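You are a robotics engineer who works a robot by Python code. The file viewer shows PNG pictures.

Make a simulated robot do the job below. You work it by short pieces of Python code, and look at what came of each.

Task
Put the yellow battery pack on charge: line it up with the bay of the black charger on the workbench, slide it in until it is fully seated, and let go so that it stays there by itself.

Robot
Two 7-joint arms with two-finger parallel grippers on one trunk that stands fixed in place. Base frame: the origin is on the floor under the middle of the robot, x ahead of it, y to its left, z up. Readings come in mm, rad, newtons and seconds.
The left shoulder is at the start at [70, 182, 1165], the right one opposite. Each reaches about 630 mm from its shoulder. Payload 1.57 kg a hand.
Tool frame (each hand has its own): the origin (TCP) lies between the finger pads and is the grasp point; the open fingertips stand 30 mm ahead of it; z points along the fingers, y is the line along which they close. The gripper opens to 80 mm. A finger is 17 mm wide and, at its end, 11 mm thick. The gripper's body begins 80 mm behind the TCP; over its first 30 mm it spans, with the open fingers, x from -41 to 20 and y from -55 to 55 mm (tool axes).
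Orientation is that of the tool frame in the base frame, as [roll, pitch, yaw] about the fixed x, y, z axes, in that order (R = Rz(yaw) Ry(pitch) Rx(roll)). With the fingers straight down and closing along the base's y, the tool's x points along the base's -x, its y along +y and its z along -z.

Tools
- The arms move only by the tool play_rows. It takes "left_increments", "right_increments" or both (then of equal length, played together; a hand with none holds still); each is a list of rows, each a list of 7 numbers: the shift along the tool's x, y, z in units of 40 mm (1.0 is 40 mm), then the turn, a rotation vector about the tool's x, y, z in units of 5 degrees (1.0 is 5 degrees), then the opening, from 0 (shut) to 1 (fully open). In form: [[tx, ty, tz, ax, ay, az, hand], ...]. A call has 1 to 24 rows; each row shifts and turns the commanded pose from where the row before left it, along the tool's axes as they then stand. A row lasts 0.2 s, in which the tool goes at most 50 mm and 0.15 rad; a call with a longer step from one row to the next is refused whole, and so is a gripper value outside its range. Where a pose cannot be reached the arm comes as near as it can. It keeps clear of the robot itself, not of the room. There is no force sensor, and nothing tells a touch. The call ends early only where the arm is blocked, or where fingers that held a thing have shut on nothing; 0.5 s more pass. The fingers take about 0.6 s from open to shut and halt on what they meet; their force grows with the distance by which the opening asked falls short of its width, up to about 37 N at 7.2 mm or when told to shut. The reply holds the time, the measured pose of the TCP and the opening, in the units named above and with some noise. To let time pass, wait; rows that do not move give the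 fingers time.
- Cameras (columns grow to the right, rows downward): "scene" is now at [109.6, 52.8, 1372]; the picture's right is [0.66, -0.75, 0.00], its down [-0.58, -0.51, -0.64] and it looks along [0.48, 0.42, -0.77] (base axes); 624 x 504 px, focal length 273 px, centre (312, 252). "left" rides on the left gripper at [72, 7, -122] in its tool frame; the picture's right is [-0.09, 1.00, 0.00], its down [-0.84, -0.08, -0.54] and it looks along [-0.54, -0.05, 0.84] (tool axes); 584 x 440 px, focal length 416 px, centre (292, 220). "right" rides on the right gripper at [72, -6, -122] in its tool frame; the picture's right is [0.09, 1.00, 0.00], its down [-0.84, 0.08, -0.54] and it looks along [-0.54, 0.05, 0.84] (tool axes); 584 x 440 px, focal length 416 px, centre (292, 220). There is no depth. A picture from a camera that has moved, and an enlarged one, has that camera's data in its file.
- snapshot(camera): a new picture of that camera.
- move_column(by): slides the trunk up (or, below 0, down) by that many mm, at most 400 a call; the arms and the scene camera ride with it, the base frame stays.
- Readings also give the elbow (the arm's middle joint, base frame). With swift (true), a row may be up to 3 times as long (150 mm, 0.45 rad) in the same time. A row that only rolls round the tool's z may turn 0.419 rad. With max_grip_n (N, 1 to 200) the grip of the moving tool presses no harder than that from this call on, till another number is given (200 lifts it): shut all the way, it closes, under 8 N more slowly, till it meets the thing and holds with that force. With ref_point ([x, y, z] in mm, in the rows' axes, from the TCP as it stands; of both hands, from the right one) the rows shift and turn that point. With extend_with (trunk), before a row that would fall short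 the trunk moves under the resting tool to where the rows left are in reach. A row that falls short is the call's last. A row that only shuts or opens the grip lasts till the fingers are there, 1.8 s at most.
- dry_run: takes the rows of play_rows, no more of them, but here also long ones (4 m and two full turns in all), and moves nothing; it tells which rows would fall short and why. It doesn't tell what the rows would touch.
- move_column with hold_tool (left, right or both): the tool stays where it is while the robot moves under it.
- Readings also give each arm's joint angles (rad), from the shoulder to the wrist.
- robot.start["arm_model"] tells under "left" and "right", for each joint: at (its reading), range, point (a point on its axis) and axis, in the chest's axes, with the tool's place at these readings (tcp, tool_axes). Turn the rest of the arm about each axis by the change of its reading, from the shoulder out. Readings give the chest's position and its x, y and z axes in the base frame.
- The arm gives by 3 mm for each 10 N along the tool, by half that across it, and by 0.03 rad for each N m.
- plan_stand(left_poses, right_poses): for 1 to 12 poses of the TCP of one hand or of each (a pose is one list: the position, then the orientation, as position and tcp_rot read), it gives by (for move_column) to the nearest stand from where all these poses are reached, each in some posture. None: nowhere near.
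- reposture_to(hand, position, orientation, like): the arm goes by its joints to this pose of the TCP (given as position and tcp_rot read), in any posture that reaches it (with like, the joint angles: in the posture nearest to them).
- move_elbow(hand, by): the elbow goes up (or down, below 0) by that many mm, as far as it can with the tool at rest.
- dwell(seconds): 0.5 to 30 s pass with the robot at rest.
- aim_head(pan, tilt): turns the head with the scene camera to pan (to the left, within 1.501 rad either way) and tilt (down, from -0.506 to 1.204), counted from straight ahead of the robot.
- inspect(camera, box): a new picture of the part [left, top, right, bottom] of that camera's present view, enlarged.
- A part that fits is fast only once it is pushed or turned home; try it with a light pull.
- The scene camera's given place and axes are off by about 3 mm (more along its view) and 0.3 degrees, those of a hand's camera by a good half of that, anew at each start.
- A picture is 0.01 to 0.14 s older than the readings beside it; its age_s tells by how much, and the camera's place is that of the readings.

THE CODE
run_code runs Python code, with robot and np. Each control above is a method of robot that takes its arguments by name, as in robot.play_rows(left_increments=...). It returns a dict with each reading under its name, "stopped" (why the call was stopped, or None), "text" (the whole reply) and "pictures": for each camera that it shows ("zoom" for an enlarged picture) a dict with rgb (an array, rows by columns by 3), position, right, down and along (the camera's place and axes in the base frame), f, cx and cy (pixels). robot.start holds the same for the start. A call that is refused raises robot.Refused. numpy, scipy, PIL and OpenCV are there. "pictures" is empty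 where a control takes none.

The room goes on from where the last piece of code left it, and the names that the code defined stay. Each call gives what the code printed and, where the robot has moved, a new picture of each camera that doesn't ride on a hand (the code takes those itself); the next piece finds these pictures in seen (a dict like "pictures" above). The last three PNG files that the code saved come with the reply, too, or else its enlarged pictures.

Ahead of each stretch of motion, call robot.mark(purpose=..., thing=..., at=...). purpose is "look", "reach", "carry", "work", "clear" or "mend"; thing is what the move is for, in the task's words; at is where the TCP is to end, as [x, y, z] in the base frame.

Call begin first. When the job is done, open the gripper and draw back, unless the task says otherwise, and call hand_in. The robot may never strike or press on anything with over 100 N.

Request:
begin()

```text
The code runs in /workdir/runs/start0.
clock: 0.0
left_position: [225.5, 327.2, 1192.6]
left_tcp_rot: [3.14, -0.002, 3.141]
left_grip_width: 80.0
left_joint angles: [0.319, 2.271, 0.19, 1.651, 2.349, -1.976, 0.201]
left_elbow: [45.7, 346.5, 1308.0]
right_position: [228.5, 10.9, 1216.8]
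right_tcp_rot: [-3.141, -0.001, 3.141]
right_grip_width: 80.0
right_joint angles: [2.37, 0.03, -1.23, 1.314, -0.803, 2.009, -1.531]
right_elbow: [215.5, -168.2, 1327.5]
trunk travel left (down, up): [-803.0, 137.0]
chest position: [1.7, 0.9, 1165.5]
chest axes: [[1.0, -0.0004, -0.0013], [0.0004, 1.0, -0.0017], [0.0013, 0.0017, 1.0]]
head pan, tilt: [0.719, 0.878]
at 0 s; pictures: scene
```

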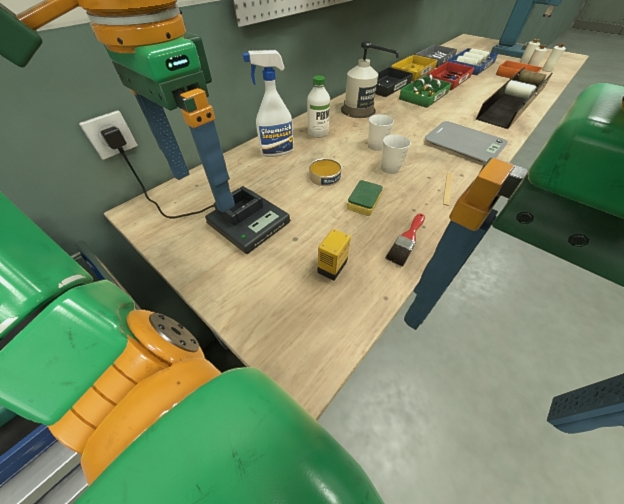

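```python
from PIL import Image
import json
def save(p,name,scale=1):
    im=Image.fromarray(p['rgb'].astype(np.uint8))
    if scale!=1: im=im.resize((int(im.width*scale),int(im.height*scale)),Image.LANCZOS)
    im.save(name)
print(robot.start.keys())
print(robot.start['arm_model'])
s0=robot.start['pictures']['scene']
print({k:v for k,v in s0.items() if k!='rgb'})
zb=robot.inspect(camera='scene',box=[295,215,375,290])['pictures']['zoom']
zc=robot.inspect(camera='scene',box=[195,170,300,260])['pictures']['zoom']
print({k:v for k,v in zb.items() if k!='rgb'}, zb['rgb'].shape)
l0=robot.snapshot(camera='left')['pictures']['left']
save(zb,'zb.png');save(zc,'zc.png');save(l0,'l0.png')
```

```text
dict_keys(['stopped', 'text', 'clock', 'left_position', 'left_tcp_rot', 'left_grip_width', 'left_joint angles', 'left_elbow', 'right_position', 'right_tcp_rot', 'right_grip_width', 'right_joint angles', 'right_elbow', 'trunk travel left (down, up)', 'chest position', 'chest axes', 'head pan, tilt', 'pictures', 'arm_model'])
{'left': {'at': [0.31992, 2.27155, 0.19042, 1.65108, 2.34939, -1.97641, 0.20054], 'range': [[-1.15192, 2.96706], [-0.40143, 2.56563], [-2.56563, 2.56563], [0.03491, 2.51327], [-2.86234, 2.86234], [-2.00713, 2.00713], [-3.00197, 3.00197]], 'point': [[68.4, 127.8, 0.1], [68.4, 180.0, 0.2], [55.1, 230.0, 40.4], [43.8, 344.0, 144.1], [98.9, 349.0, 184.2], [222.2, 323.8, 238.5], [222.4, 324.0, 183.5]], 'axis': [[0.0, -1.0, -0.0017], [0.9488, -0.0005, 0.3158], [0.2036, -0.7633, -0.6131], [0.4166, 0.6342, -0.6513], [-0.8995, 0.1835, -0.3965], [-0.1986, -0.9801, -0.0032], [-0.0027, -0.0027, 1.0]], 'slides': [False, False, False, False, False, False, False], 'tcp': [222.8, 324.4, 28.5], 'tool_axes': [[-1.0, -0.0007, -0.0027], [-0.0007, 1.0, 0.0027], [0.0027, 0.0027, -1.0]]},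 'right': {'at': [2.36963, 0.0288, -1.23028, 1.31423, -0.80303, 2.00957, -1.53065], 'range': [[-1.15192, 2.96706], [-0.40143, 2.56563], [-2.56563, 2.56563], [0.03491, 2.51327], [-2.86234, 2.86234], [-2.00713, 2.00713], [-3.00197, 3.00197]], 'point': [[68.5, -131.8, -0.3], [68.5, -184.0, -0.4], [114.1, -186.0, 46.6], [215.6, -169.5, 161.9], [229.6, -117.2, 203.5], [224.5, 6.6, 262.1], [224.6, 6.8, 207.1]], 'axis': [[0.0, -1.0, -0.0017], [0.7174, 0.0012, -0.6966], [0.6964, -0.03, 0.7171], [-0.6829, -0.335, 0.6491], [-0.0367, 0.9033, 0.4275], [-0.9992, -0.0398, -0.0017], [0.0016, 0.003, -1.0]], 'slides': [False, False, False, False, False, False, False], 'tcp': [224.9, 7.2, 52.1], 'tool_axes': [[-1.0, 0.0003, -0.0016], [0.0003, 1.0, 0.003], [0.0016, 0.003, -1.0]]}}
{'position': array([ 109.6,   52.8, 1372. ]), 'right': array([ 6.58e-01, -7.53e-01,  4.00e-04]), 'down': array([-0.5801, -0.5072, -0.6374]), 'along': array([ 0.4802,  0.4192, -0.7705]), 'f': 273.2, 'cx': 312.0, 'cy': 252.0, 'age_s': 0.081}
{'position': array([ 109.6,   52.8, 1372. ]), 'right': array([ 6.58e-01, -7.53e-01,  4.00e-04]), 'down': array([-0.5801, -0.5072, -0.6374]), 'along': array([ 0.4802,  0.4192, -0.7705]), 'f': 1836.0, 'cx': 157.4, 'cy': 248.6, 'age_s': 0.081} (504, 624, 3)
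at 0 s; pictures: zb.png, zc.png, l0.png
```

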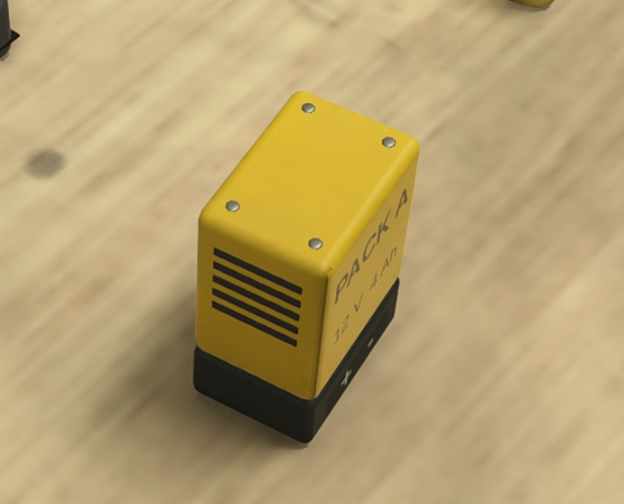

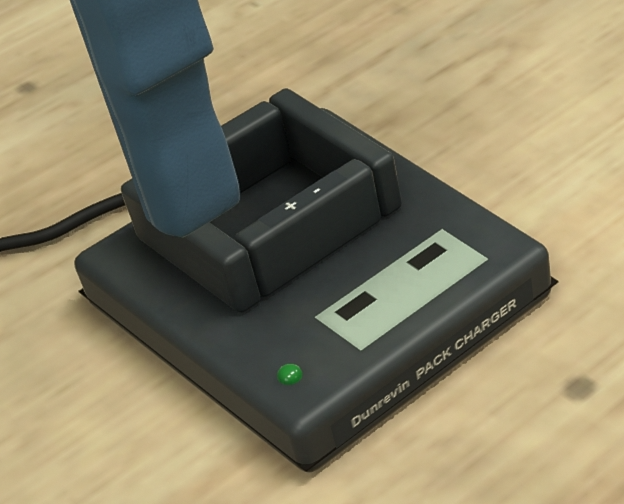

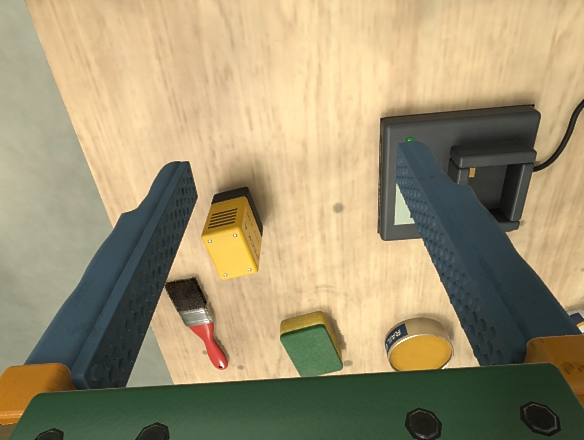

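```python
print({k:v for k,v in l0.items() if k!='rgb'})
lb=robot.inspect(camera='left',box=[170,180,300,285])['pictures']['zoom']
lc=robot.inspect(camera='left',box=[420,130,560,245])['pictures']['zoom']
r0=robot.snapshot(camera='right')['pictures']['right']
print({k:v for k,v in lb.items() if k!='rgb'}, lb['rgb'].shape)
save(lb,'lb.png',1.5);save(lc,'lc.png',1.5);save(r0,'r0.png')
```

```text
{'position': array([ 153.4,  334.6, 1315.5]), 'right': array([ 0.0918,  0.9958, -0.0015]), 'down': array([ 0.8368, -0.0764,  0.5422]), 'along': array([ 0.5398, -0.0511, -0.8402]), 'f': 416.2, 'cx': 292.0, 'cy': 220.0, 'age_s': 0.091}
{'position': array([ 153.4,  334.6, 1315.5]), 'right': array([ 0.0918,  0.9958, -0.0015]), 'down': array([ 0.8368, -0.0764,  0.5422]), 'along': array([ 0.5398, -0.0511, -0.8402]), 'f': 1744.1, 'cx': 530.9, 'cy': 167.6, 'age_s': 0.091} (440, 584, 3)
at 0 s; pictures: lb.png, lc.png, r0.png
```

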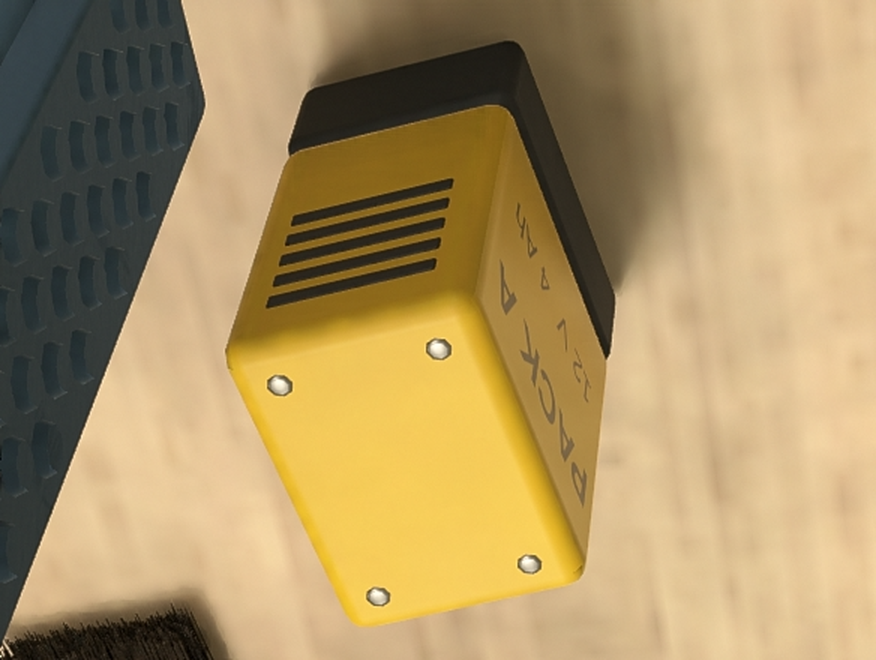

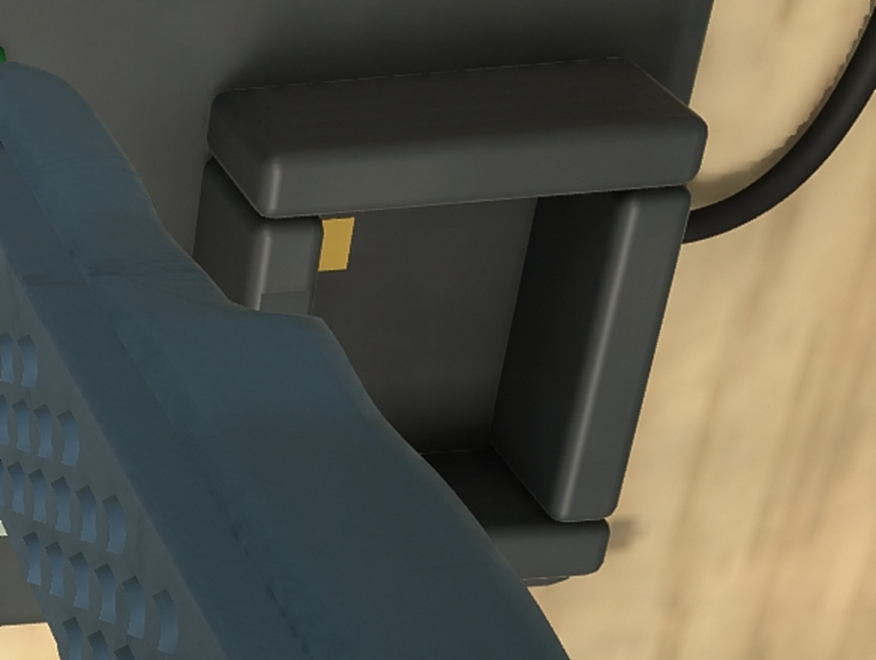

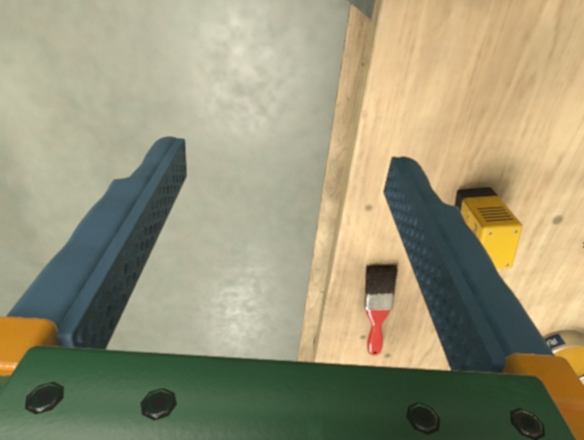

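```python
def ray(p,u,v):
    d=p['along']+p['right']*(u-p['cx'])/p['f']+p['down']*(v-p['cy'])/p['f']
    return np.array(p['position'],float), d/np.linalg.norm(d)
def tri(obs):
    A=np.zeros((3,3));b=np.zeros(3);rs=[]
    for p,u,v in obs:
        o,d=ray(p,u,v);M=np.eye(3)-np.outer(d,d);A+=M;b+=M@o;rs.append((o,M))
    X=np.linalg.solve(A,b)
    return X,[round(float(np.linalg.norm(M@(X-o))),2) for o,M in rs]
def onz(p,u,v,z):
    o,d=ray(p,u,v);return o+d*(z-o[2])/d[2]
def proj(p,X):
    d=np.array(X,float)-p['position'];z=d@p['along']
    return np.stack([p['cx']+p['f']*(d@p['right'])/z,p['cy']+p['f']*(d@p['down'])/z],-1)
np.set_printoptions(precision=2,suppress=True)
S=[(233,206),(316,244),(389,143),(308,108)]
L=[(438.5,349),(279.5,385),(378,596.5),(529.5,564)]
scr=[]
for s,l in zip(S,L):
    X,e=tri([(zb,*s),(lb,l[0]/1.5,l[1]/1.5)]);print(X,e);scr.append(X)
scr=np.array(scr);print(scr.mean(0))
print('bottom',tri([(zb,310,443),(lb,305/1.5,90/1.5)]), tri([(zb,194,388),(lb,518/1.5,41/1.5)]))
print('knot',tri([(zb,45,163),(l0,338,208)]))
print('led',tri([(zc,290,374),(l0,409.5,140)]))
rb=robot.inspect(camera='right',box=[430,180,550,275])['pictures']['zoom']
lc2=robot.inspect(camera='left',box=[365,95,560,250])['pictures']['zoom']
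zc2=robot.inspect(camera='scene',box=[208,178,270,232])['pictures']['zoom']
save(rb,'rb.png',1.5);save(lc2,'lc2.png',2);save(zc2,'zc2.png',2)
```

```text
[377.57 258.01 984.78] [0.93, 0.93]
[382.21 232.19 984.49] [0.99, 0.99]
[425.98 239.78 984.38] [0.97, 0.97]
[421.13 265.7  984.86] [0.88, 0.88]
[401.72 248.92 984.63]
bottom (array([377.  , 223.58, 899.77]), [0.5, 0.5]) (array([369.78, 263.76, 899.99]), [1.07, 1.07])
knot (array([407.61, 364.25, 900.44]), [0.64, 0.64])
led (array([318.04, 434.11, 931.3 ]), [0.01, 0.01])
at 0 s; pictures: rb.png, lc2.png, zc2.png
```

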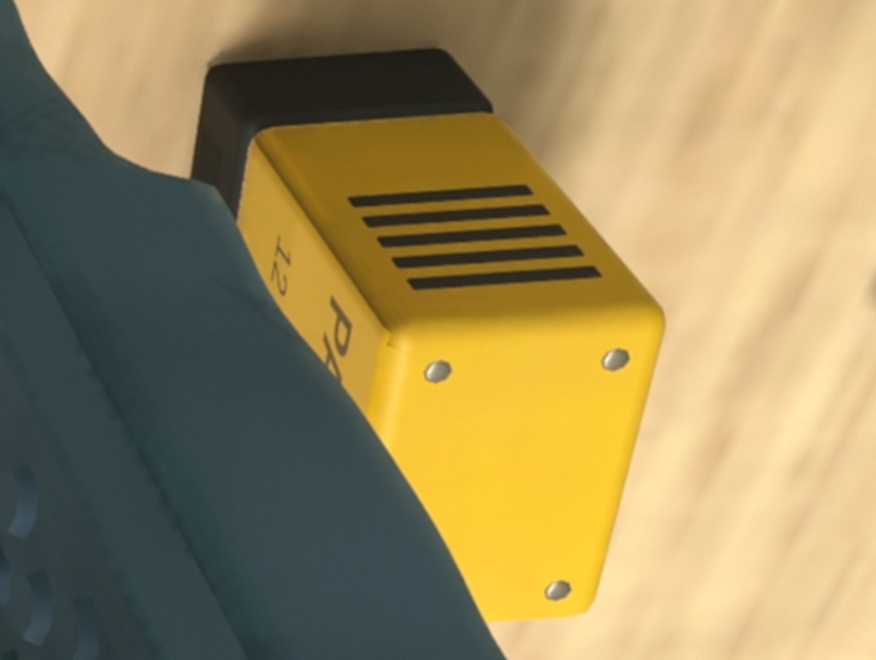

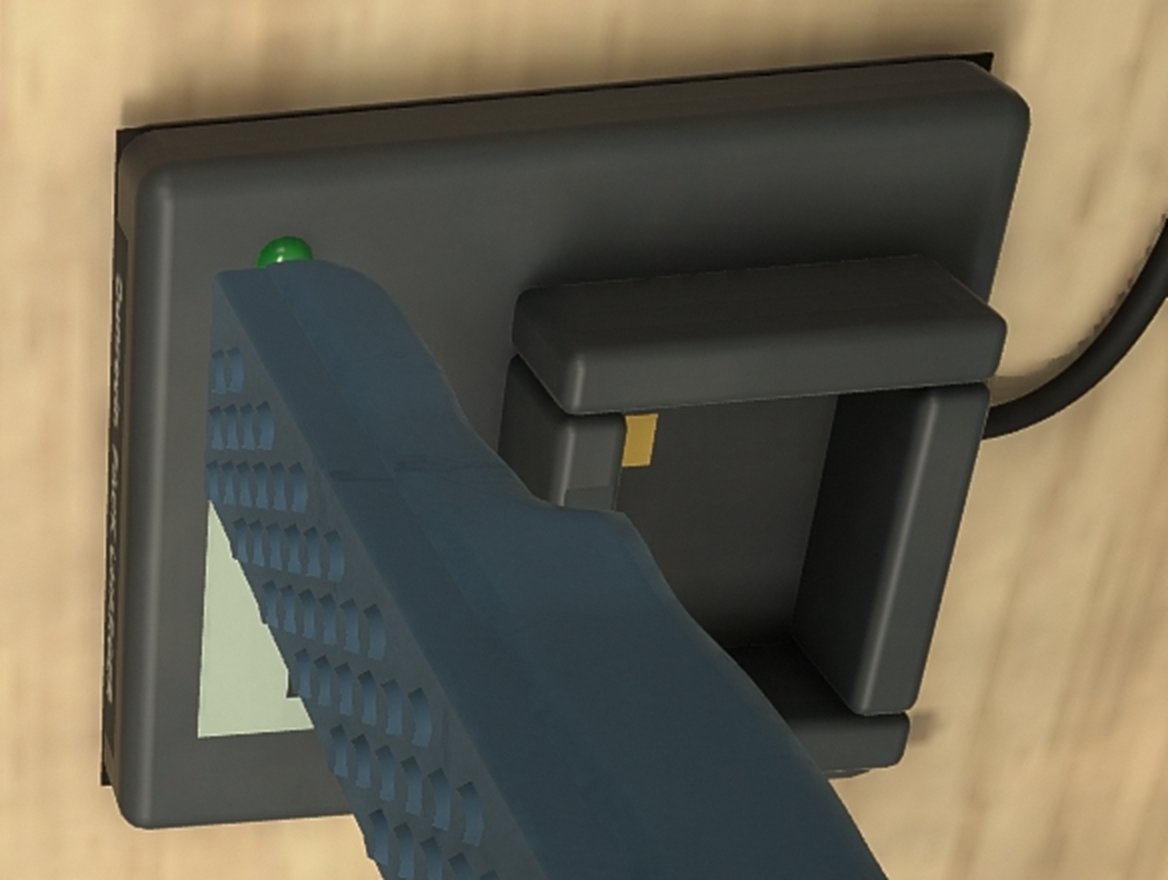

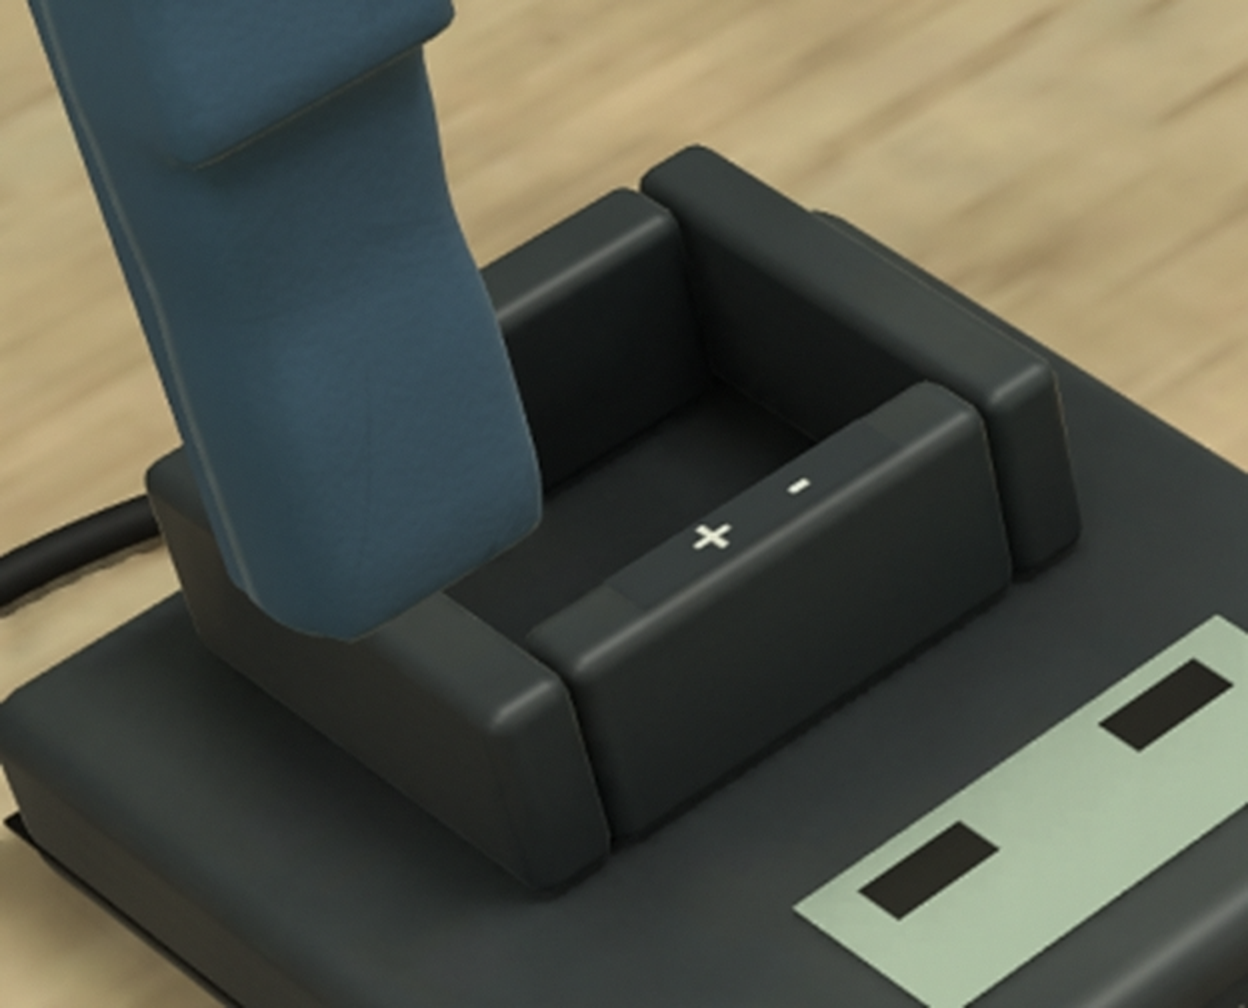

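```python
R_=[(615,359),(438,371),None,(558,590)]
for s,l,r in zip(S,L,R_):
    if r: print(tri([(zb,*s),(lb,l[0]/1.5,l[1]/1.5),(rb,r[0]/1.5,r[1]/1.5)]), tri([(lb,l[0]/1.5,l[1]/1.5),(rb,r[0]/1.5,r[1]/1.5)]))
P=[((311,474),(117,130)),((78,292),(993,53)),((559,282),(101,784))]
for s,l in P:
    print('pad',tri([(zc,*s),(lc2,l[0]/2,l[1]/2)]),onz(zc,*s,901),onz(lc2,l[0]/2,l[1]/2,901))
print('label',tri([(zc,488,259),(lc2,198/2,737/2)]))
print('wall a',tri([(zc2,505/2,722/2),(lc2,577/2,360/2)]))
print('wall b',tri([(zc2,697/2,148/2),(lc2,900/2,762/2)]))
print('wall c',tri([(zc2,152/2,470/2),(lc2,1003/2,322/2)]))
print('floor',tri([(zc2,712/2,378/2),(lc2,793/2,642/2)]))
print('wall a bottom',tri([(zc2,545/2,895/2),(lc2,520/2,292/2)]))
```

```text
(array([378.74, 257.72, 982.35]), [1.44, 1.35, 1.41]) (array([379.67, 257.19, 981.43]), [1.09, 1.09])
(array([383.15, 231.81, 982.46]), [1.29, 1.39, 1.26]) (array([383.98, 231.29, 981.77]), [1.09, 1.09])
(array([422.44, 265.47, 982.47]), [1.33, 1.39, 1.47]) (array([423.39, 265.  , 981.59]), [1.19, 1.19])
pad (array([302.54, 410.25, 903.57]), [0.62, 0.62]) [302.92 412.1  901.  ] [304.13 410.72 901.  ]
pad (array([300.56, 560.33, 908.66]), [0.79, 0.79]) [302.85 568.52 901.  ] [304.19 564.65 901.  ]
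pad (array([442.68, 409.34, 907.29]), [0.59, 0.59]) [446.45 413.9  901.  ] [447.87 410.55 901.  ]
label (array([416.62, 423.72, 930.43]), [0.69, 0.69])
wall a (array([329.11, 476.41, 957.75]), [0.34, 0.34])
wall b (array([415.29, 545.14, 957.79]), [0.45, 0.45])
wall c (array([328.13, 543.82, 959.03]), [0.2, 0.2])
floor (array([402.64, 533.63, 933.79]), [0.88, 0.88])
wall a bottom (array([327.47, 475.27, 931.58]), [0.89, 0.89])
at 0 s; pictures: none, as the robot has not moved
```

```python
from scipy.spatial.transform import Rotation as Rot, Slerp
def Rtool(yaw,tilt):
    R0=np.diag([-1.,1,-1])
    return Rot.from_euler('z',yaw,degrees=True).as_matrix()@Rot.from_euler('y',-tilt,degrees=True).as_matrix()@R0
def rpy(R): return Rot.from_matrix(R).as_euler('xyz')
def pose(r,h='left'): return np.array(r[h+'_position'],float),Rot.from_euler('xyz',r[h+'_tcp_rot']).as_matrix()
def rows_from(p,R,wps):
    out=[]
    for q,Q,g in wps:
        t=R.T@(np.array(q)-p)/40; a=Rot.from_matrix(R.T@Q).as_rotvec(degrees=True)/5
        out.append([*map(float,t),*map(float,a),float(g)]);p=np.array(q,float);R=Q
    return out
print(Rtool(0,20))
p0,R0=pose(robot.start)
for t in [0,10,15,20,25,30]:
    ps=[[395,248,965,*rpy(Rtool(10,t))],[395,248,1040,*rpy(Rtool(10,t))],[367,511,1040,*rpy(Rtool(0,t))],[367,511,985,*rpy(Rtool(0,t))]]
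    print(t,robot.plan_stand(left_poses=[list(map(float,x)) for x in ps])['text'])
    w=[([385,246,1030],Rtool(10,t),1),([395,248,965],Rtool(10,t),1),([395,248,1040],Rtool(10,t),1),([367,511,1040],Rtool(0,t),1),([367,511,985],Rtool(0,t),1)]
    print(robot.dry_run(left_increments=rows_from(p0,R0,w))['text'])
```

```text
[[-0.94  0.    0.34]
 [ 0.    1.    0.  ]
 [-0.34  0.   -0.94]]
0 by: None
left hand would fall short: row 4, 5 (row 4: joint 1 at its end (1 is at the shoulder); short by 43.0 mm and 0.035 rad; no clear posture reaches the last pose from here; it does with the tool turned by [0.192, -0.192, 0.0] rad about the base axes; with extend_with the robot looks for a place from which the rows are in reach)
10 by: None
left hand would fall short: row 4 (row 4: the arm is stretched; short by 6.0 mm and 0.0 rad; another posture of the arm reaches the last pose; with extend_with the robot looks for a place from which the rows are in reach)
15 by: None
every row is in reach
20 by: None
every row is in reach
25 by: 0.0
every row is in reach
30 by: 0.0
every row is in reach
at 0 s; pictures: scene
```

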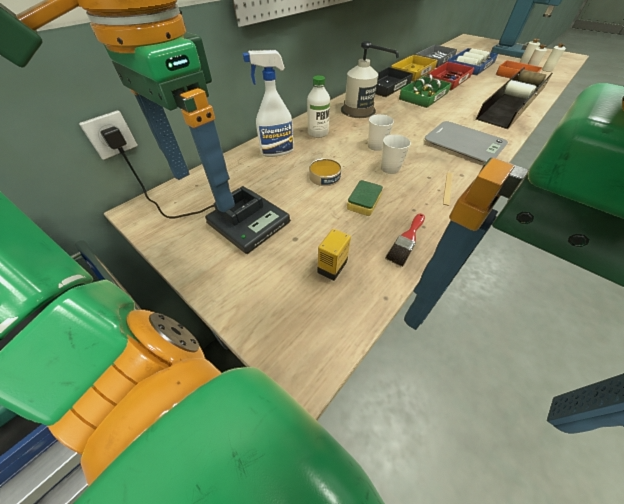

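```python
TILT=22
def ease(n): 
    t=np.arange(1,n+1)/n; return 0.5-0.5*np.cos(np.pi*t)
def bez(P,s):
    P=[np.array(p,float) for p in P]
    def ev(t):
        Q=P
        while len(Q)>1: Q=[(1-t)*a+t*b for a,b in zip(Q[:-1],Q[1:])]
        return Q[0]
    ts=np.linspace(0,1,400);pts=np.array([ev(t) for t in ts]);Ls=np.r_[0,np.cumsum(np.linalg.norm(np.diff(pts,axis=0),axis=1))]
    return [ev(np.interp(x*Ls[-1],Ls,ts)) for x in s]
def slerp(Ra,Rb,s): return Ra@Rot.from_rotvec(Rot.from_matrix(Ra.T@Rb).as_rotvec()*s).as_matrix()
Rg=Rtool(10,TILT)
bc=np.array([402.8,248.6])
G=np.array([*(bc-4*np.array([np.cos(np.radians(10)),np.sin(np.radians(10))])),964])
pre=G-70*Rg[:,2]
print(G,pre)
s=ease(10)
pts=bez([p0,pre-90*Rg[:,2],pre],s)
w=[(q,slerp(R0,Rg,min(1,x*1.1)),1-0.15*x) for q,x in zip(pts,s)]
rows=rows_from(p0,R0,w)
d=robot.dry_run(left_increments=rows);print(d['text'])
if 'every row' in d['text']:
    robot.mark(purpose='reach',thing='yellow battery pack',at=[float(x) for x in G])
    r1=robot.play_rows(left_increments=rows);print(r1['text'])
    cmd_p,cmd_R=w[-1][0],w[-1][1]
    l1=robot.snapshot(camera='left')['pictures']['left'];save(l1,'l1.png',2)
```

```text
[398.86 247.91 964.  ] [ 373.04  243.35 1028.9 ]
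every row is in reach
clock: 2.6
left_position: [374.3, 243.6, 1028.6]
left_tcp_rot: [-3.139, 0.384, -2.963]
left_grip_width: 69.1
left_joint angles: [-0.339, 2.34, 0.304, 2.168, 1.754, -0.874, 1.103]
left_elbow: [142.3, 334.1, 1305.1]
right_position: [228.1, 11.1, 1216.9]
right_tcp_rot: [-3.139, -0.001, 3.141]
right_grip_width: 80.0
right_joint angles: [2.372, 0.026, -1.229, 1.314, -0.801, 2.011, -1.527]
right_elbow: [217.2, -168.1, 1327.6]
left joints allow a turn about the tool's z of: [4.014, -1.92]
trunk travel left (down, up): [-803.0, 137.0]
chest position: [2.3, 2.3, 1164.7]
chest axes: [[1.0, 0.0, -0.0018], [0.0, 1.0, -0.0015], [0.0018, 0.0015, 1.0]]
head pan, tilt: [0.719, 0.878]
at 3 s; pictures: scene, l1.png
```

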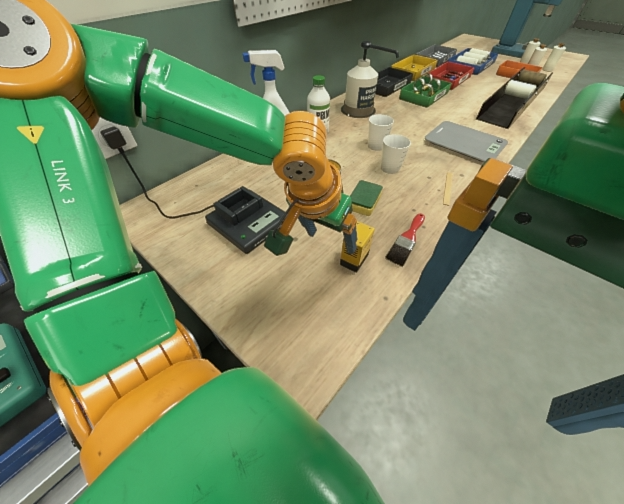

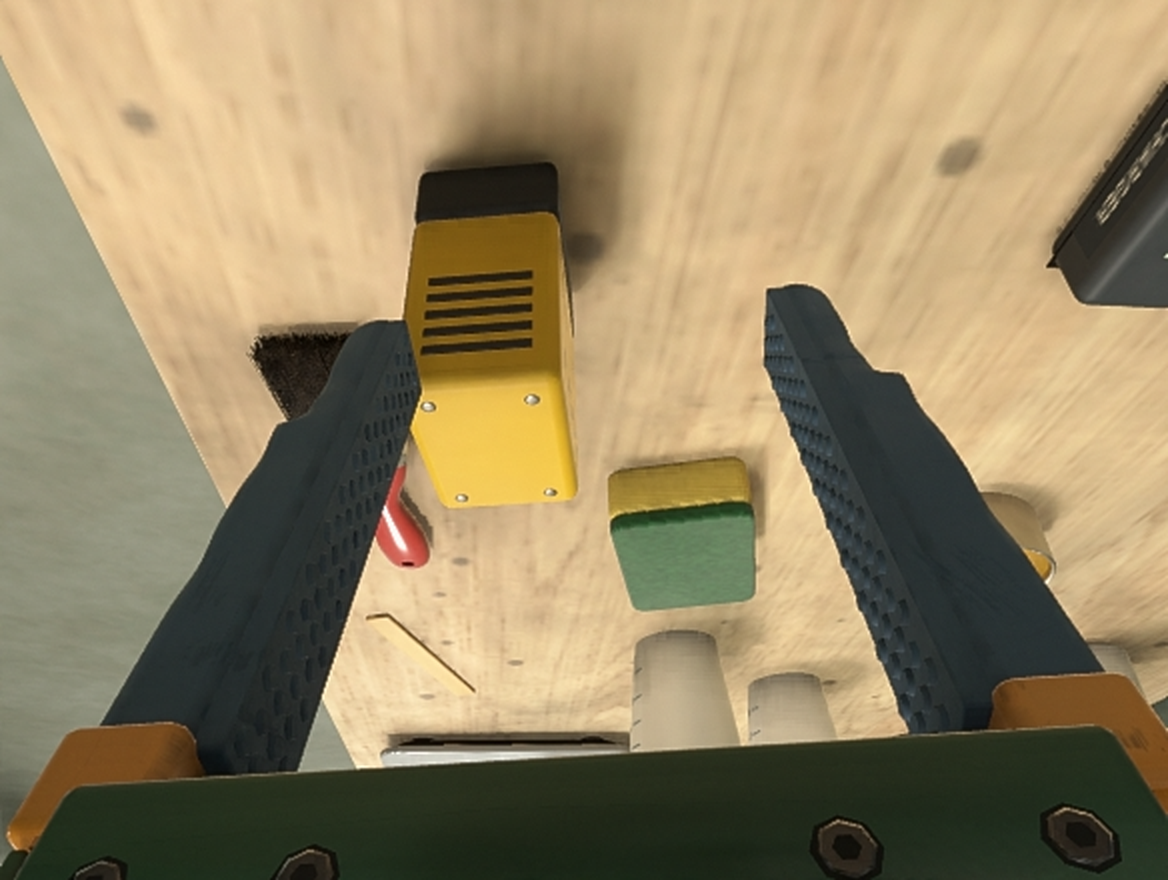

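```python
s1=seen['scene']
zb1=robot.inspect(camera='scene',box=[320,210,400,285])['pictures']['zoom']
lb1=robot.inspect(camera='left',box=[140,70,360,265])['pictures']['zoom']
zc3=robot.inspect(camera='scene',box=[208,178,270,232])['pictures']['zoom']
save(zb1,'zb1.png',1.5);save(lb1,'lb1.png',2);save(zc3,'zc3.png',2)
for u,v in [(532,399),(429,407),(461,497.5),(550,492)]: print(onz(l1,u/2,v/2,982.5))
```

```text
[429.47 237.66 982.5 ]
[434.23 211.29 982.5 ]
[478.71 218.27 982.5 ]
[474.4  244.94 982.5 ]
at 3 s; pictures: zb1.png, lb1.png, zc3.png
```

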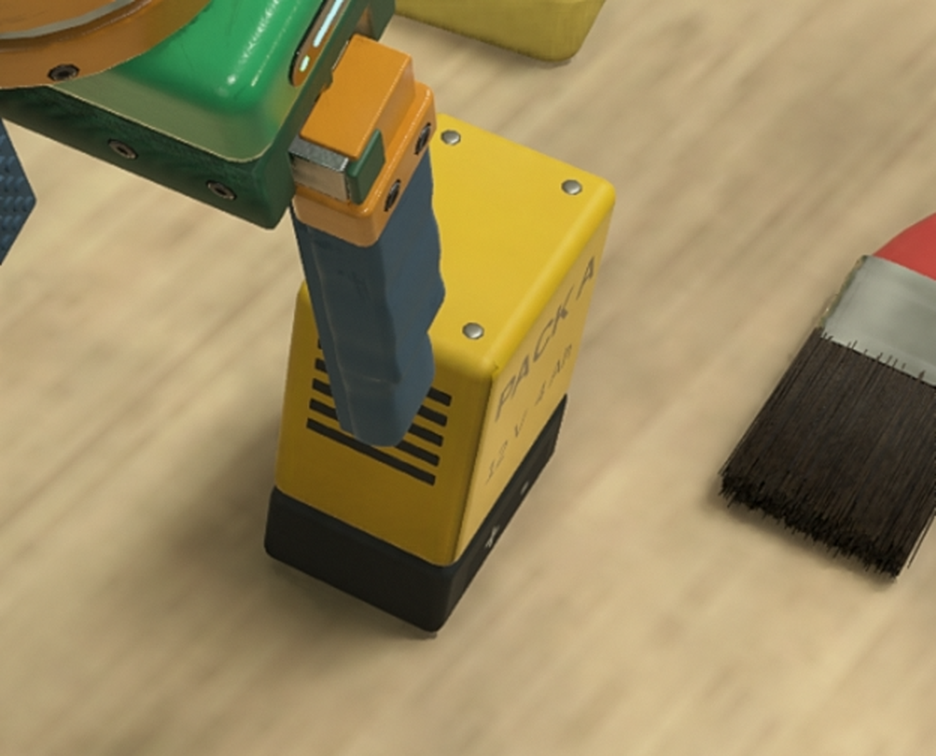

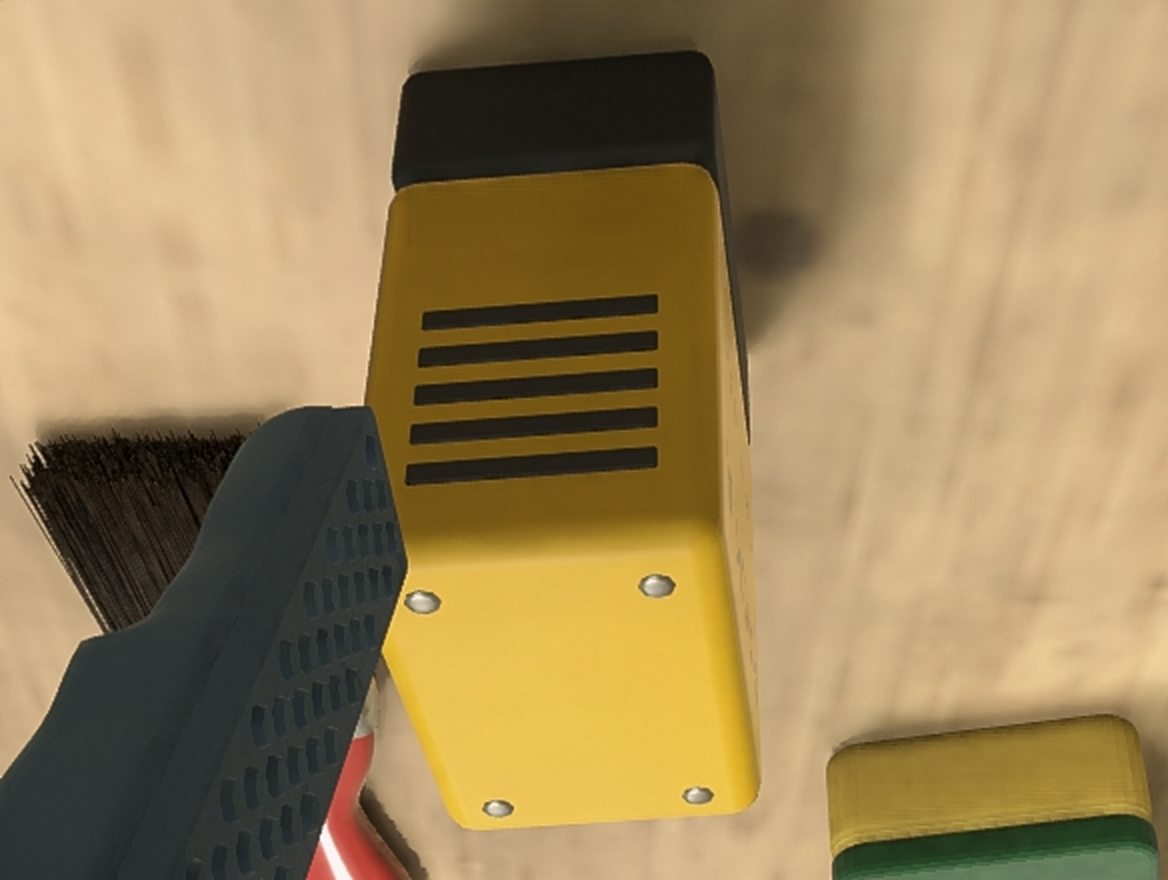

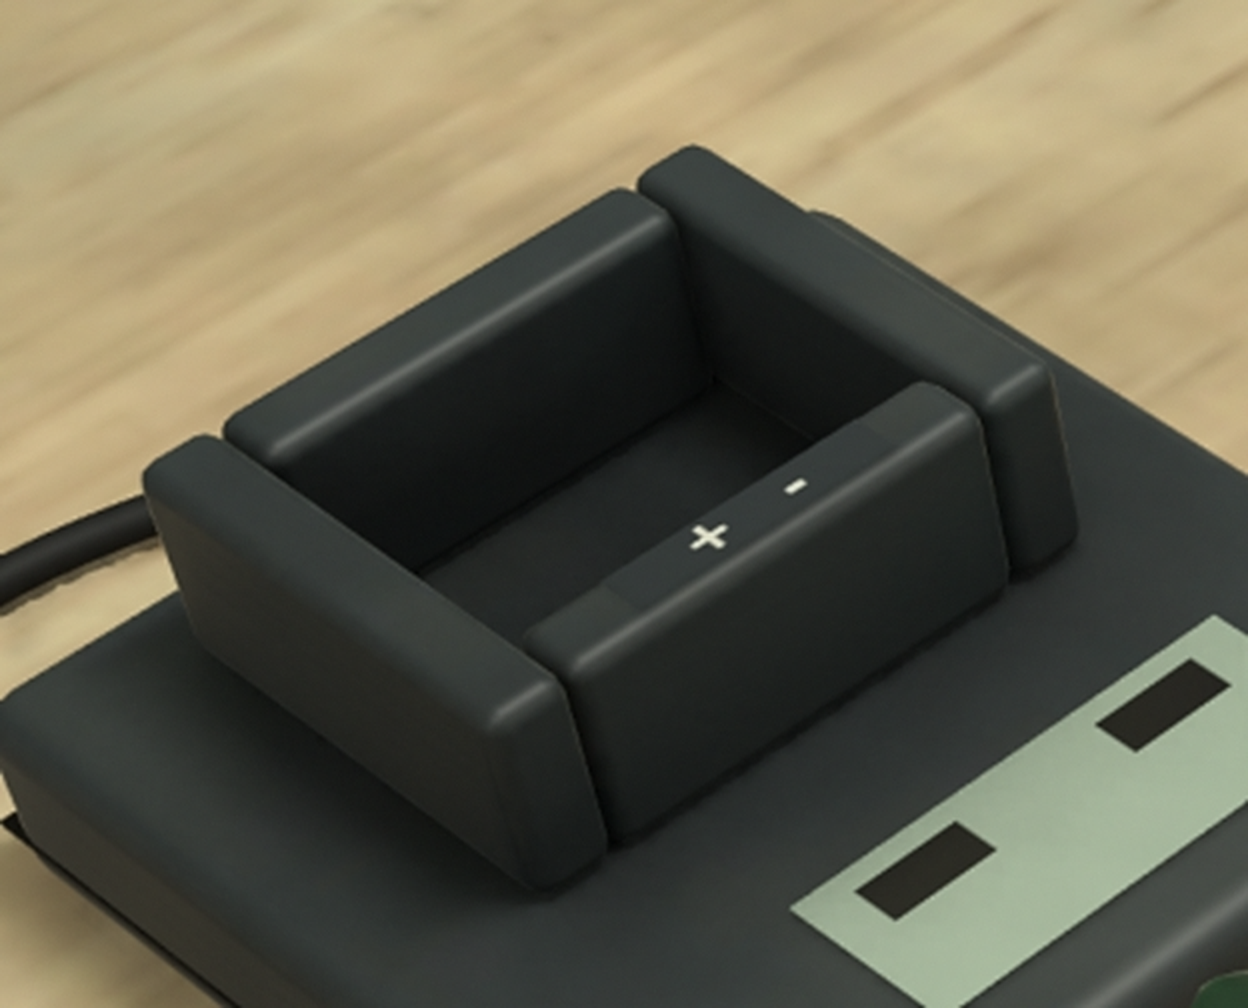

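```python
from scipy.optimize import least_squares
print({k:v for k,v in zb1.items() if k!='rgb'}); print({k:v for k,v in zc3.items() if k!='rgb'});print(l1['position'],lb1['position'])
obs=[] # (point, view, pic, u, v, sigma_px)
for i,(s_,l_,r_) in enumerate(zip(S,L,R_)):
    obs+= [(f'a{i}','S',zb,*s_,1),(f'a{i}','L0',lb,l_[0]/1.5,l_[1]/1.5,1)]
    if r_: obs.append((f'a{i}','R0',rb,r_[0]/1.5,r_[1]/1.5,1))
S1=[None,(473,330),(572,186),(450,136)]
L1=[(657,586),(422,602),(498,808),(698,796)]
for i,(s_,l_) in enumerate(zip(S1,L1)):
    obs.append((f'b{i}','L1',lb1,l_[0]/2,l_[1]/2,1))
    if s_: obs.append((f'b{i}','S1',zb1,s_[0]/1.5,s_[1]/1.5,1)); print(tri([(zb1,s_[0]/1.5,s_[1]/1.5),(lb1,l_[0]/2,l_[1]/2)]))
for i,(s_,l_) in enumerate(P): obs+=[(f'p{i}','S',zc,*s_,1.5),(f'p{i}','L0',lc2,l_[0]/2,l_[1]/2,1)]
obs+=[('p2','L1',l1,1046/2,266/2,1),('k','S',zb,45,163,3),('k','L0',l0,338,208,1),('k','L1',l1,959/2,157/2,1.5),('lab','S',zc,488,259,1),('lab','L0',lc2,99,368.5,1)]
def adj(p,x):
    Q=Rot.from_rotvec(x[3:]).as_matrix();q=dict(p);q['position']=p['position']+x[:3]
    for k in('right','down','along'): q[k]=Q@p[k]
    return q
names=sorted({o[0] for o in obs});views=['S','S1','L0','L1','R0']
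X0=[]
for n in names:
    oo=[(o[2],o[3],o[4]) for o in obs if o[0]==n]
    X0.append(tri(oo)[0] if len(oo)>1 else onz(*oo[0],983))
def res(x):
    V={v:x[6*i:6*i+6] for i,v in enumerate(views)};X=dict(zip(names,x[6*len(views):].reshape(-1,3)));r=[]
    for n,v,p,u,vv,sg in obs: r+=list((proj(adj(p,V[v]),X[n])-[u,vv])/sg)
    r+=list(V['S'][:3]/3)+list(V['S'][3:]/0.005)+list((V['S1']-V['S'])[:3]/0.8)+list((V['S1']-V['S'])[3:]/0.0015)
    for v in('L0','L1','R0'): r+=list(V[v][:3]/1.6)+list(V[v][3:]/0.003)
    r+=[(X['p0'][2]-X['p1'][2])/.3,(X['p0'][2]-X['p2'][2])/.3,(X['p0'][2]-X['k'][2]-1)/.7]
    for n in names:
        if n[0] in 'ab': r.append((X[n][2]-X['a0'][2])/.2)
    for i,j in[(0,1),(1,2),(2,3),(3,0),(0,2),(1,3)]: r.append((np.linalg.norm(X[f'a{i}']-X[f'a{j}'])-np.linalg.norm(X[f'b{i}']-X[f'b{j}']))/.2)
    return np.array(r)
sol=least_squares(res,np.r_[np.zeros(6*len(views)),np.ravel(X0)],x_scale='jac');x=sol.x
print(sol.cost)
V={v:x[6*i:6*i+6] for i,v in enumerate(views)};X=dict(zip(names,x[6*len(views):].reshape(-1,3)))
for v in V: print(v,V[v][:3],V[v][3:]*1000)
for n in X: print(n,X[n])
B=np.array([X[f'b{i}'] for i in range(4)]);dd=B[2]+B[3]-B[0]-B[1];de=B[0]+B[3]-B[1]-B[2]
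print(B.mean(0),np.degrees(np.arctan2(dd[1],dd[0])),np.degrees(np.arctan2(-de[0],de[1])))
```

```text
{'position': array([ 110.3,   52.5, 1371.9]), 'right': array([ 0.66, -0.75, -0.  ]), 'down': array([-0.58, -0.51, -0.64]), 'along': array([ 0.48,  0.42, -0.77]), 'f': 1836.0, 'cx': -10.6, 'cy': 282.2, 'age_s': 0.087}
{'position': array([ 110.3,   52.5, 1371.9]), 'right': array([ 0.66, -0.75, -0.  ]), 'down': array([-0.58, -0.51, -0.64]), 'along': array([ 0.48,  0.42, -0.77]), 'f': 2550.0, 'cx': 993.3, 'cy': 690.7, 'age_s': 0.087}
[ 261.2  231.4 1114.8] [ 261.2  231.4 1114.8]
(array([431.39, 210.7 , 983.21]), [1.27, 1.27])
(array([475.43, 217.88, 983.42]), [1.36, 1.36])
(array([470.6 , 243.97, 983.89]), [1.38, 1.38])
7.941273243586507
S [1.44 1.4  0.83] [-2.82  0.8   1.05]
S1 [1.5  1.39 0.82] [-2.85  0.78  1.02]
L0 [-0.91 -0.26  0.  ] [1.2  0.8  0.49]
L1 [ 0.69 -1.35 -1.34] [-1.7   0.38 -1.74]
R0 [-0.19  1.21  1.1 ] [ 2.67 -0.67  1.01]
a0 [377.38 258.23 984.73]
a1 [381.83 232.47 984.75]
a2 [425.54 240.07 984.68]
a3 [420.91 265.98 984.74]
b0 [425.84 235.66 984.71]
b1 [429.95 209.81 984.74]
b2 [473.76 216.85 984.72]
b3 [469.47 242.81 984.74]
k [405.35 362.82 903.4 ]
lab [416.88 424.39 929.32]
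p0 [301.63 410.12 904.74]
p1 [301.51 563.03 904.79]
p2 [443.76 410.55 904.85]
[449.76 226.28 984.73] 9.224596618265403 9.221834599971226
at 3 s; pictures: none, as the robot has not moved
```

```python
yawb=9.3
Rg=Rtool(yawb,TILT)
bc=np.array([451,227.2]);ux=np.array([np.cos(np.radians(yawb)),np.sin(np.radians(yawb))]);uy=np.array([-ux[1],ux[0]])
G=np.array([*(bc-4*ux),964])
s=ease(8)
pts=bez([cmd_p,G-72*Rg[:,2],G-58*Rg[:,2],G],s)
w=[(q,slerp(cmd_R,Rg,x),0.85) for q,x in zip(pts,s)]
ok=True
for q,Q,g in w:
    tip=q+30*Q[:,2];a=((tip[:2]-bc)@ux,(tip[:2]-bc)@uy,tip[2]);print(np.array(a))
    if a[2]<993 and abs(a[1])>8: ok=False
rows=rows_from(cmd_p,cmd_R,w)
d=robot.dry_run(left_increments=rows);print(d['text'],ok)
if 'every row' in d['text'] and ok:
    robot.mark(purpose='reach',thing='yellow battery pack',at=[float(x) for x in G])
    r2=robot.play_rows(left_increments=rows);print(r2['text'])
    cmd_p,cmd_R=w[-1][0],w[-1][1];print(cmd_p,rpy(cmd_R).round(4).tolist())
    l2=robot.snapshot(camera='left')['pictures']['left'];save(l2,'l2.png',2)
    zb2=robot.inspect(camera='scene',box=[320,205,400,280])['pictures']['zoom'];save(zb2,'zb2.png',1.5)
```

```text
[ -59.49   26.31 1001.21]
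[ -49.18   19.66 1001.08]
[-33.66  10.31 998.33]
[-17.38   2.78 986.77]
[ -6.38   0.44 968.35]
[  0.99   0.05 951.54]
[  5.62   0.01 940.18]
[  7.24  -0.   936.18]
every row is in reach True
clock: 4.8
left_position: [449.1, 226.3, 962.7]
left_tcp_rot: [-3.141, 0.382, -2.981]
left_grip_width: 69.1
left_joint angles: [-0.935, 2.426, 0.628, 1.775, 1.59, -0.829, 1.119]
left_elbow: [220.4, 313.5, 1252.6]
right_position: [228.3, 10.9, 1216.9]
right_tcp_rot: [-3.139, -0.001, 3.141]
right_grip_width: 80.0
right_joint angles: [2.375, 0.024, -1.229, 1.309, -0.799, 2.012, -1.527]
right_elbow: [214.4, -166.0, 1328.4]
left joints allow a turn about the tool's z of: [4.014, -1.92]
trunk travel left (down, up): [-803.0, 137.0]
chest position: [2.3, 2.0, 1164.8]
chest axes: [[1.0, 0.0, -0.0024], [0.0, 1.0, -0.0013], [0.0024, 0.0013, 1.0]]
head pan, tilt: [0.719, 0.878]
[447.05 226.55 964.  ] [-3.1416, 0.384, -2.9793]
at 5 s; pictures: scene, l2.png, zb2.png
```

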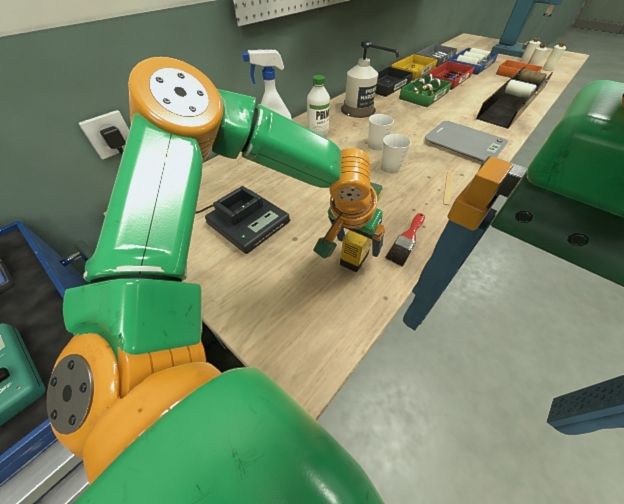

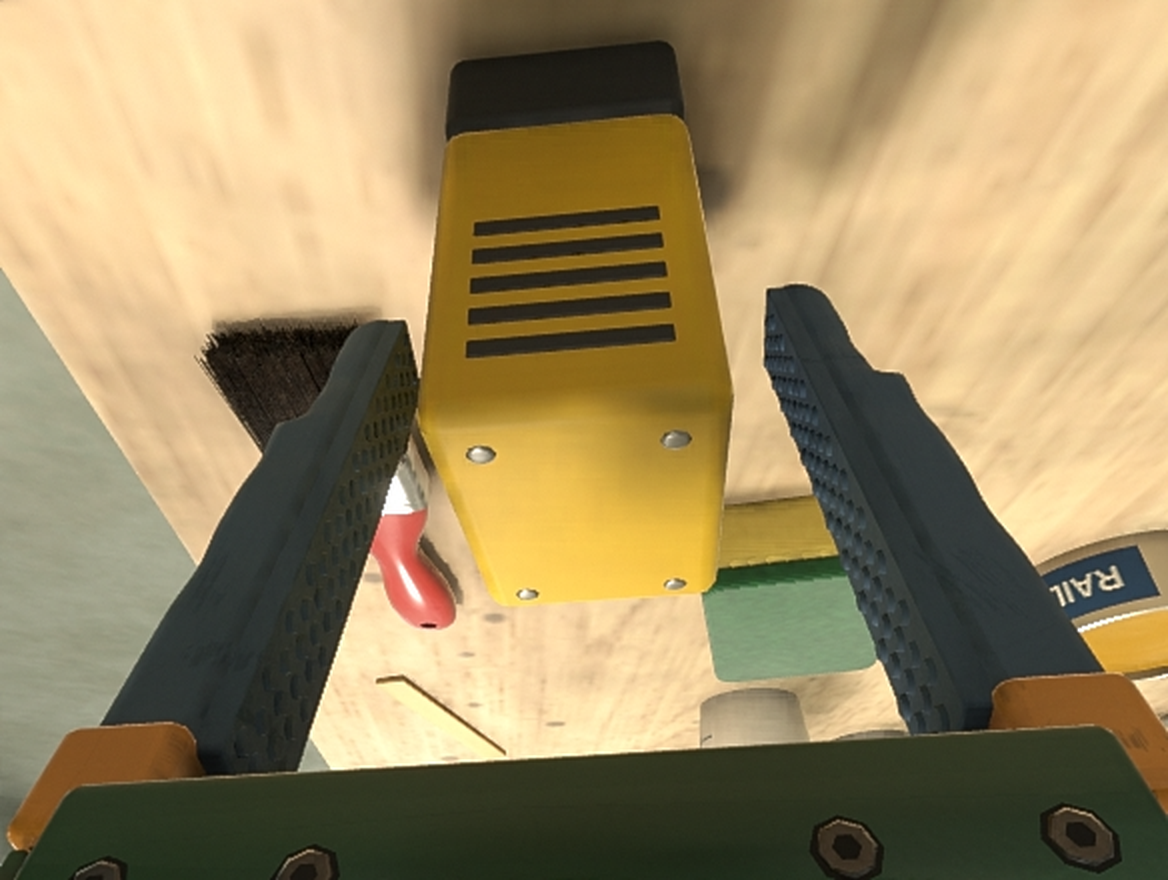

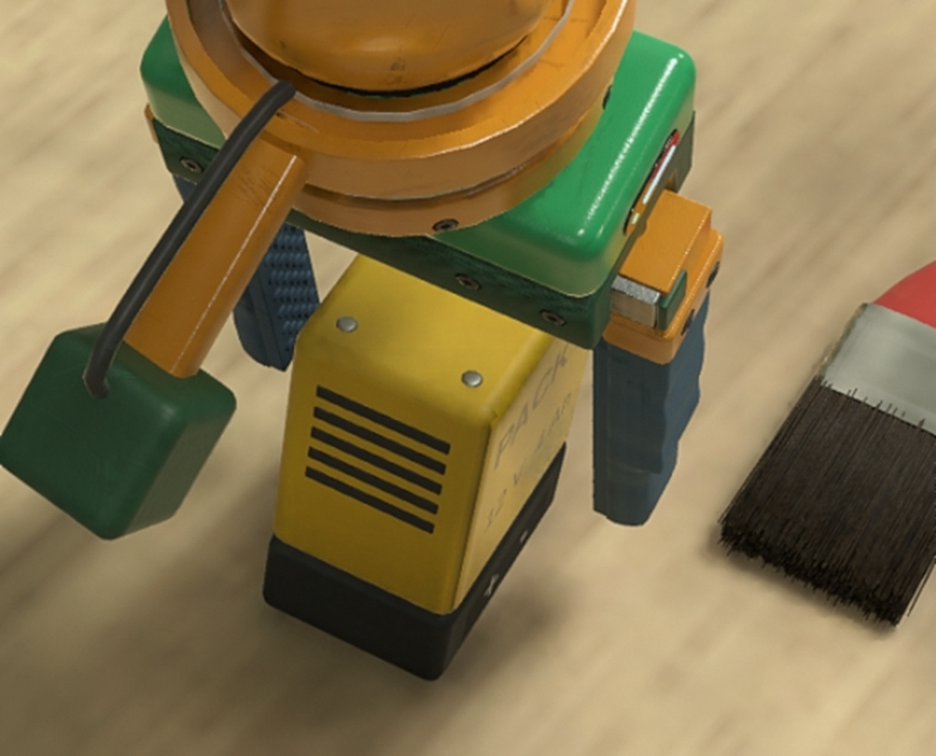

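```python
L2=[(676,439),(481,454.5),(527,594),(675,584)]
for i in range(4): print(tri([(l2,L2[i][0]/2,L2[i][1]/2),(lb1,L1[i][0]/2,L1[i][1]/2)]),onz(l2,L2[i][0]/2,L2[i][1]/2,984))
print(tri([(l2,L2[0][0]/2,L2[0][1]/2),(zb2,347/1.5,324/1.5)]),tri([(l2,L2[1][0]/2,L2[1][1]/2),(zb2,472/1.5,379/1.5)]))
lf2=robot.inspect(camera='left',box=[190,0,380,143])['pictures']['zoom']
lt2=robot.inspect(camera='left',box=[190,160,390,311])['pictures']['zoom']
robot.mark(purpose='reach',thing='yellow battery pack',at=[float(x) for x in G])
r3=robot.play_rows(left_increments=[[0,0,0,0,0,0,0]]);print(r3['text'])
l3=robot.snapshot(camera='left')['pictures']['left'];save(l3,'l3.png',2)
lf3=robot.inspect(camera='left',box=[190,0,380,143])['pictures']['zoom']
lt3=robot.inspect(camera='left',box=[190,160,390,311])['pictures']['zoom']
zb3=robot.inspect(camera='scene',box=[320,205,400,280])['pictures']['zoom'];save(zb3,'zb3.png',1.5)
```

```text
(array([421.01, 237.51, 989.  ]), [0.29, 0.29]) [427.52 239.16 984.  ]
(array([426.55, 212.2 , 988.04]), [0.32, 0.32]) [432.11 212.14 984.  ]
(array([470.39, 219.19, 987.64]), [0.19, 0.19]) [478.03 219.46 984.  ]
(array([465.18, 244.67, 988.23]), [0.27, 0.27]) [473.54 246.63 984.  ]
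(array([426.96, 237.63, 983.15]), [1.82, 1.82]) (array([431.77, 211.15, 982.75]), [1.56, 1.56])
clock: 6.0
left_position: [449.0, 226.3, 963.3]
left_tcp_rot: [-3.141, 0.382, -2.981]
left_grip_width: 41.9
left_joint angles: [-0.934, 2.426, 0.628, 1.772, 1.595, -0.833, 1.114]
left_elbow: [220.4, 313.5, 1252.6]
right_position: [228.4, 10.9, 1216.9]
right_tcp_rot: [-3.139, -0.001, 3.141]
right_grip_width: 80.0
right_joint angles: [2.375, 0.024, -1.229, 1.309, -0.799, 2.012, -1.527]
right_elbow: [214.4, -166.0, 1328.4]
left joints allow a turn about the tool's z of: [4.014, -1.92]
trunk travel left (down, up): [-803.0, 137.0]
chest position: [2.3, 2.0, 1164.8]
chest axes: [[1.0, 0.0, -0.0024], [0.0, 1.0, -0.0013], [0.0024, 0.0013, 1.0]]
head pan, tilt: [0.719, 0.878]
at 6 s; pictures: scene, l3.png, zb3.png
```

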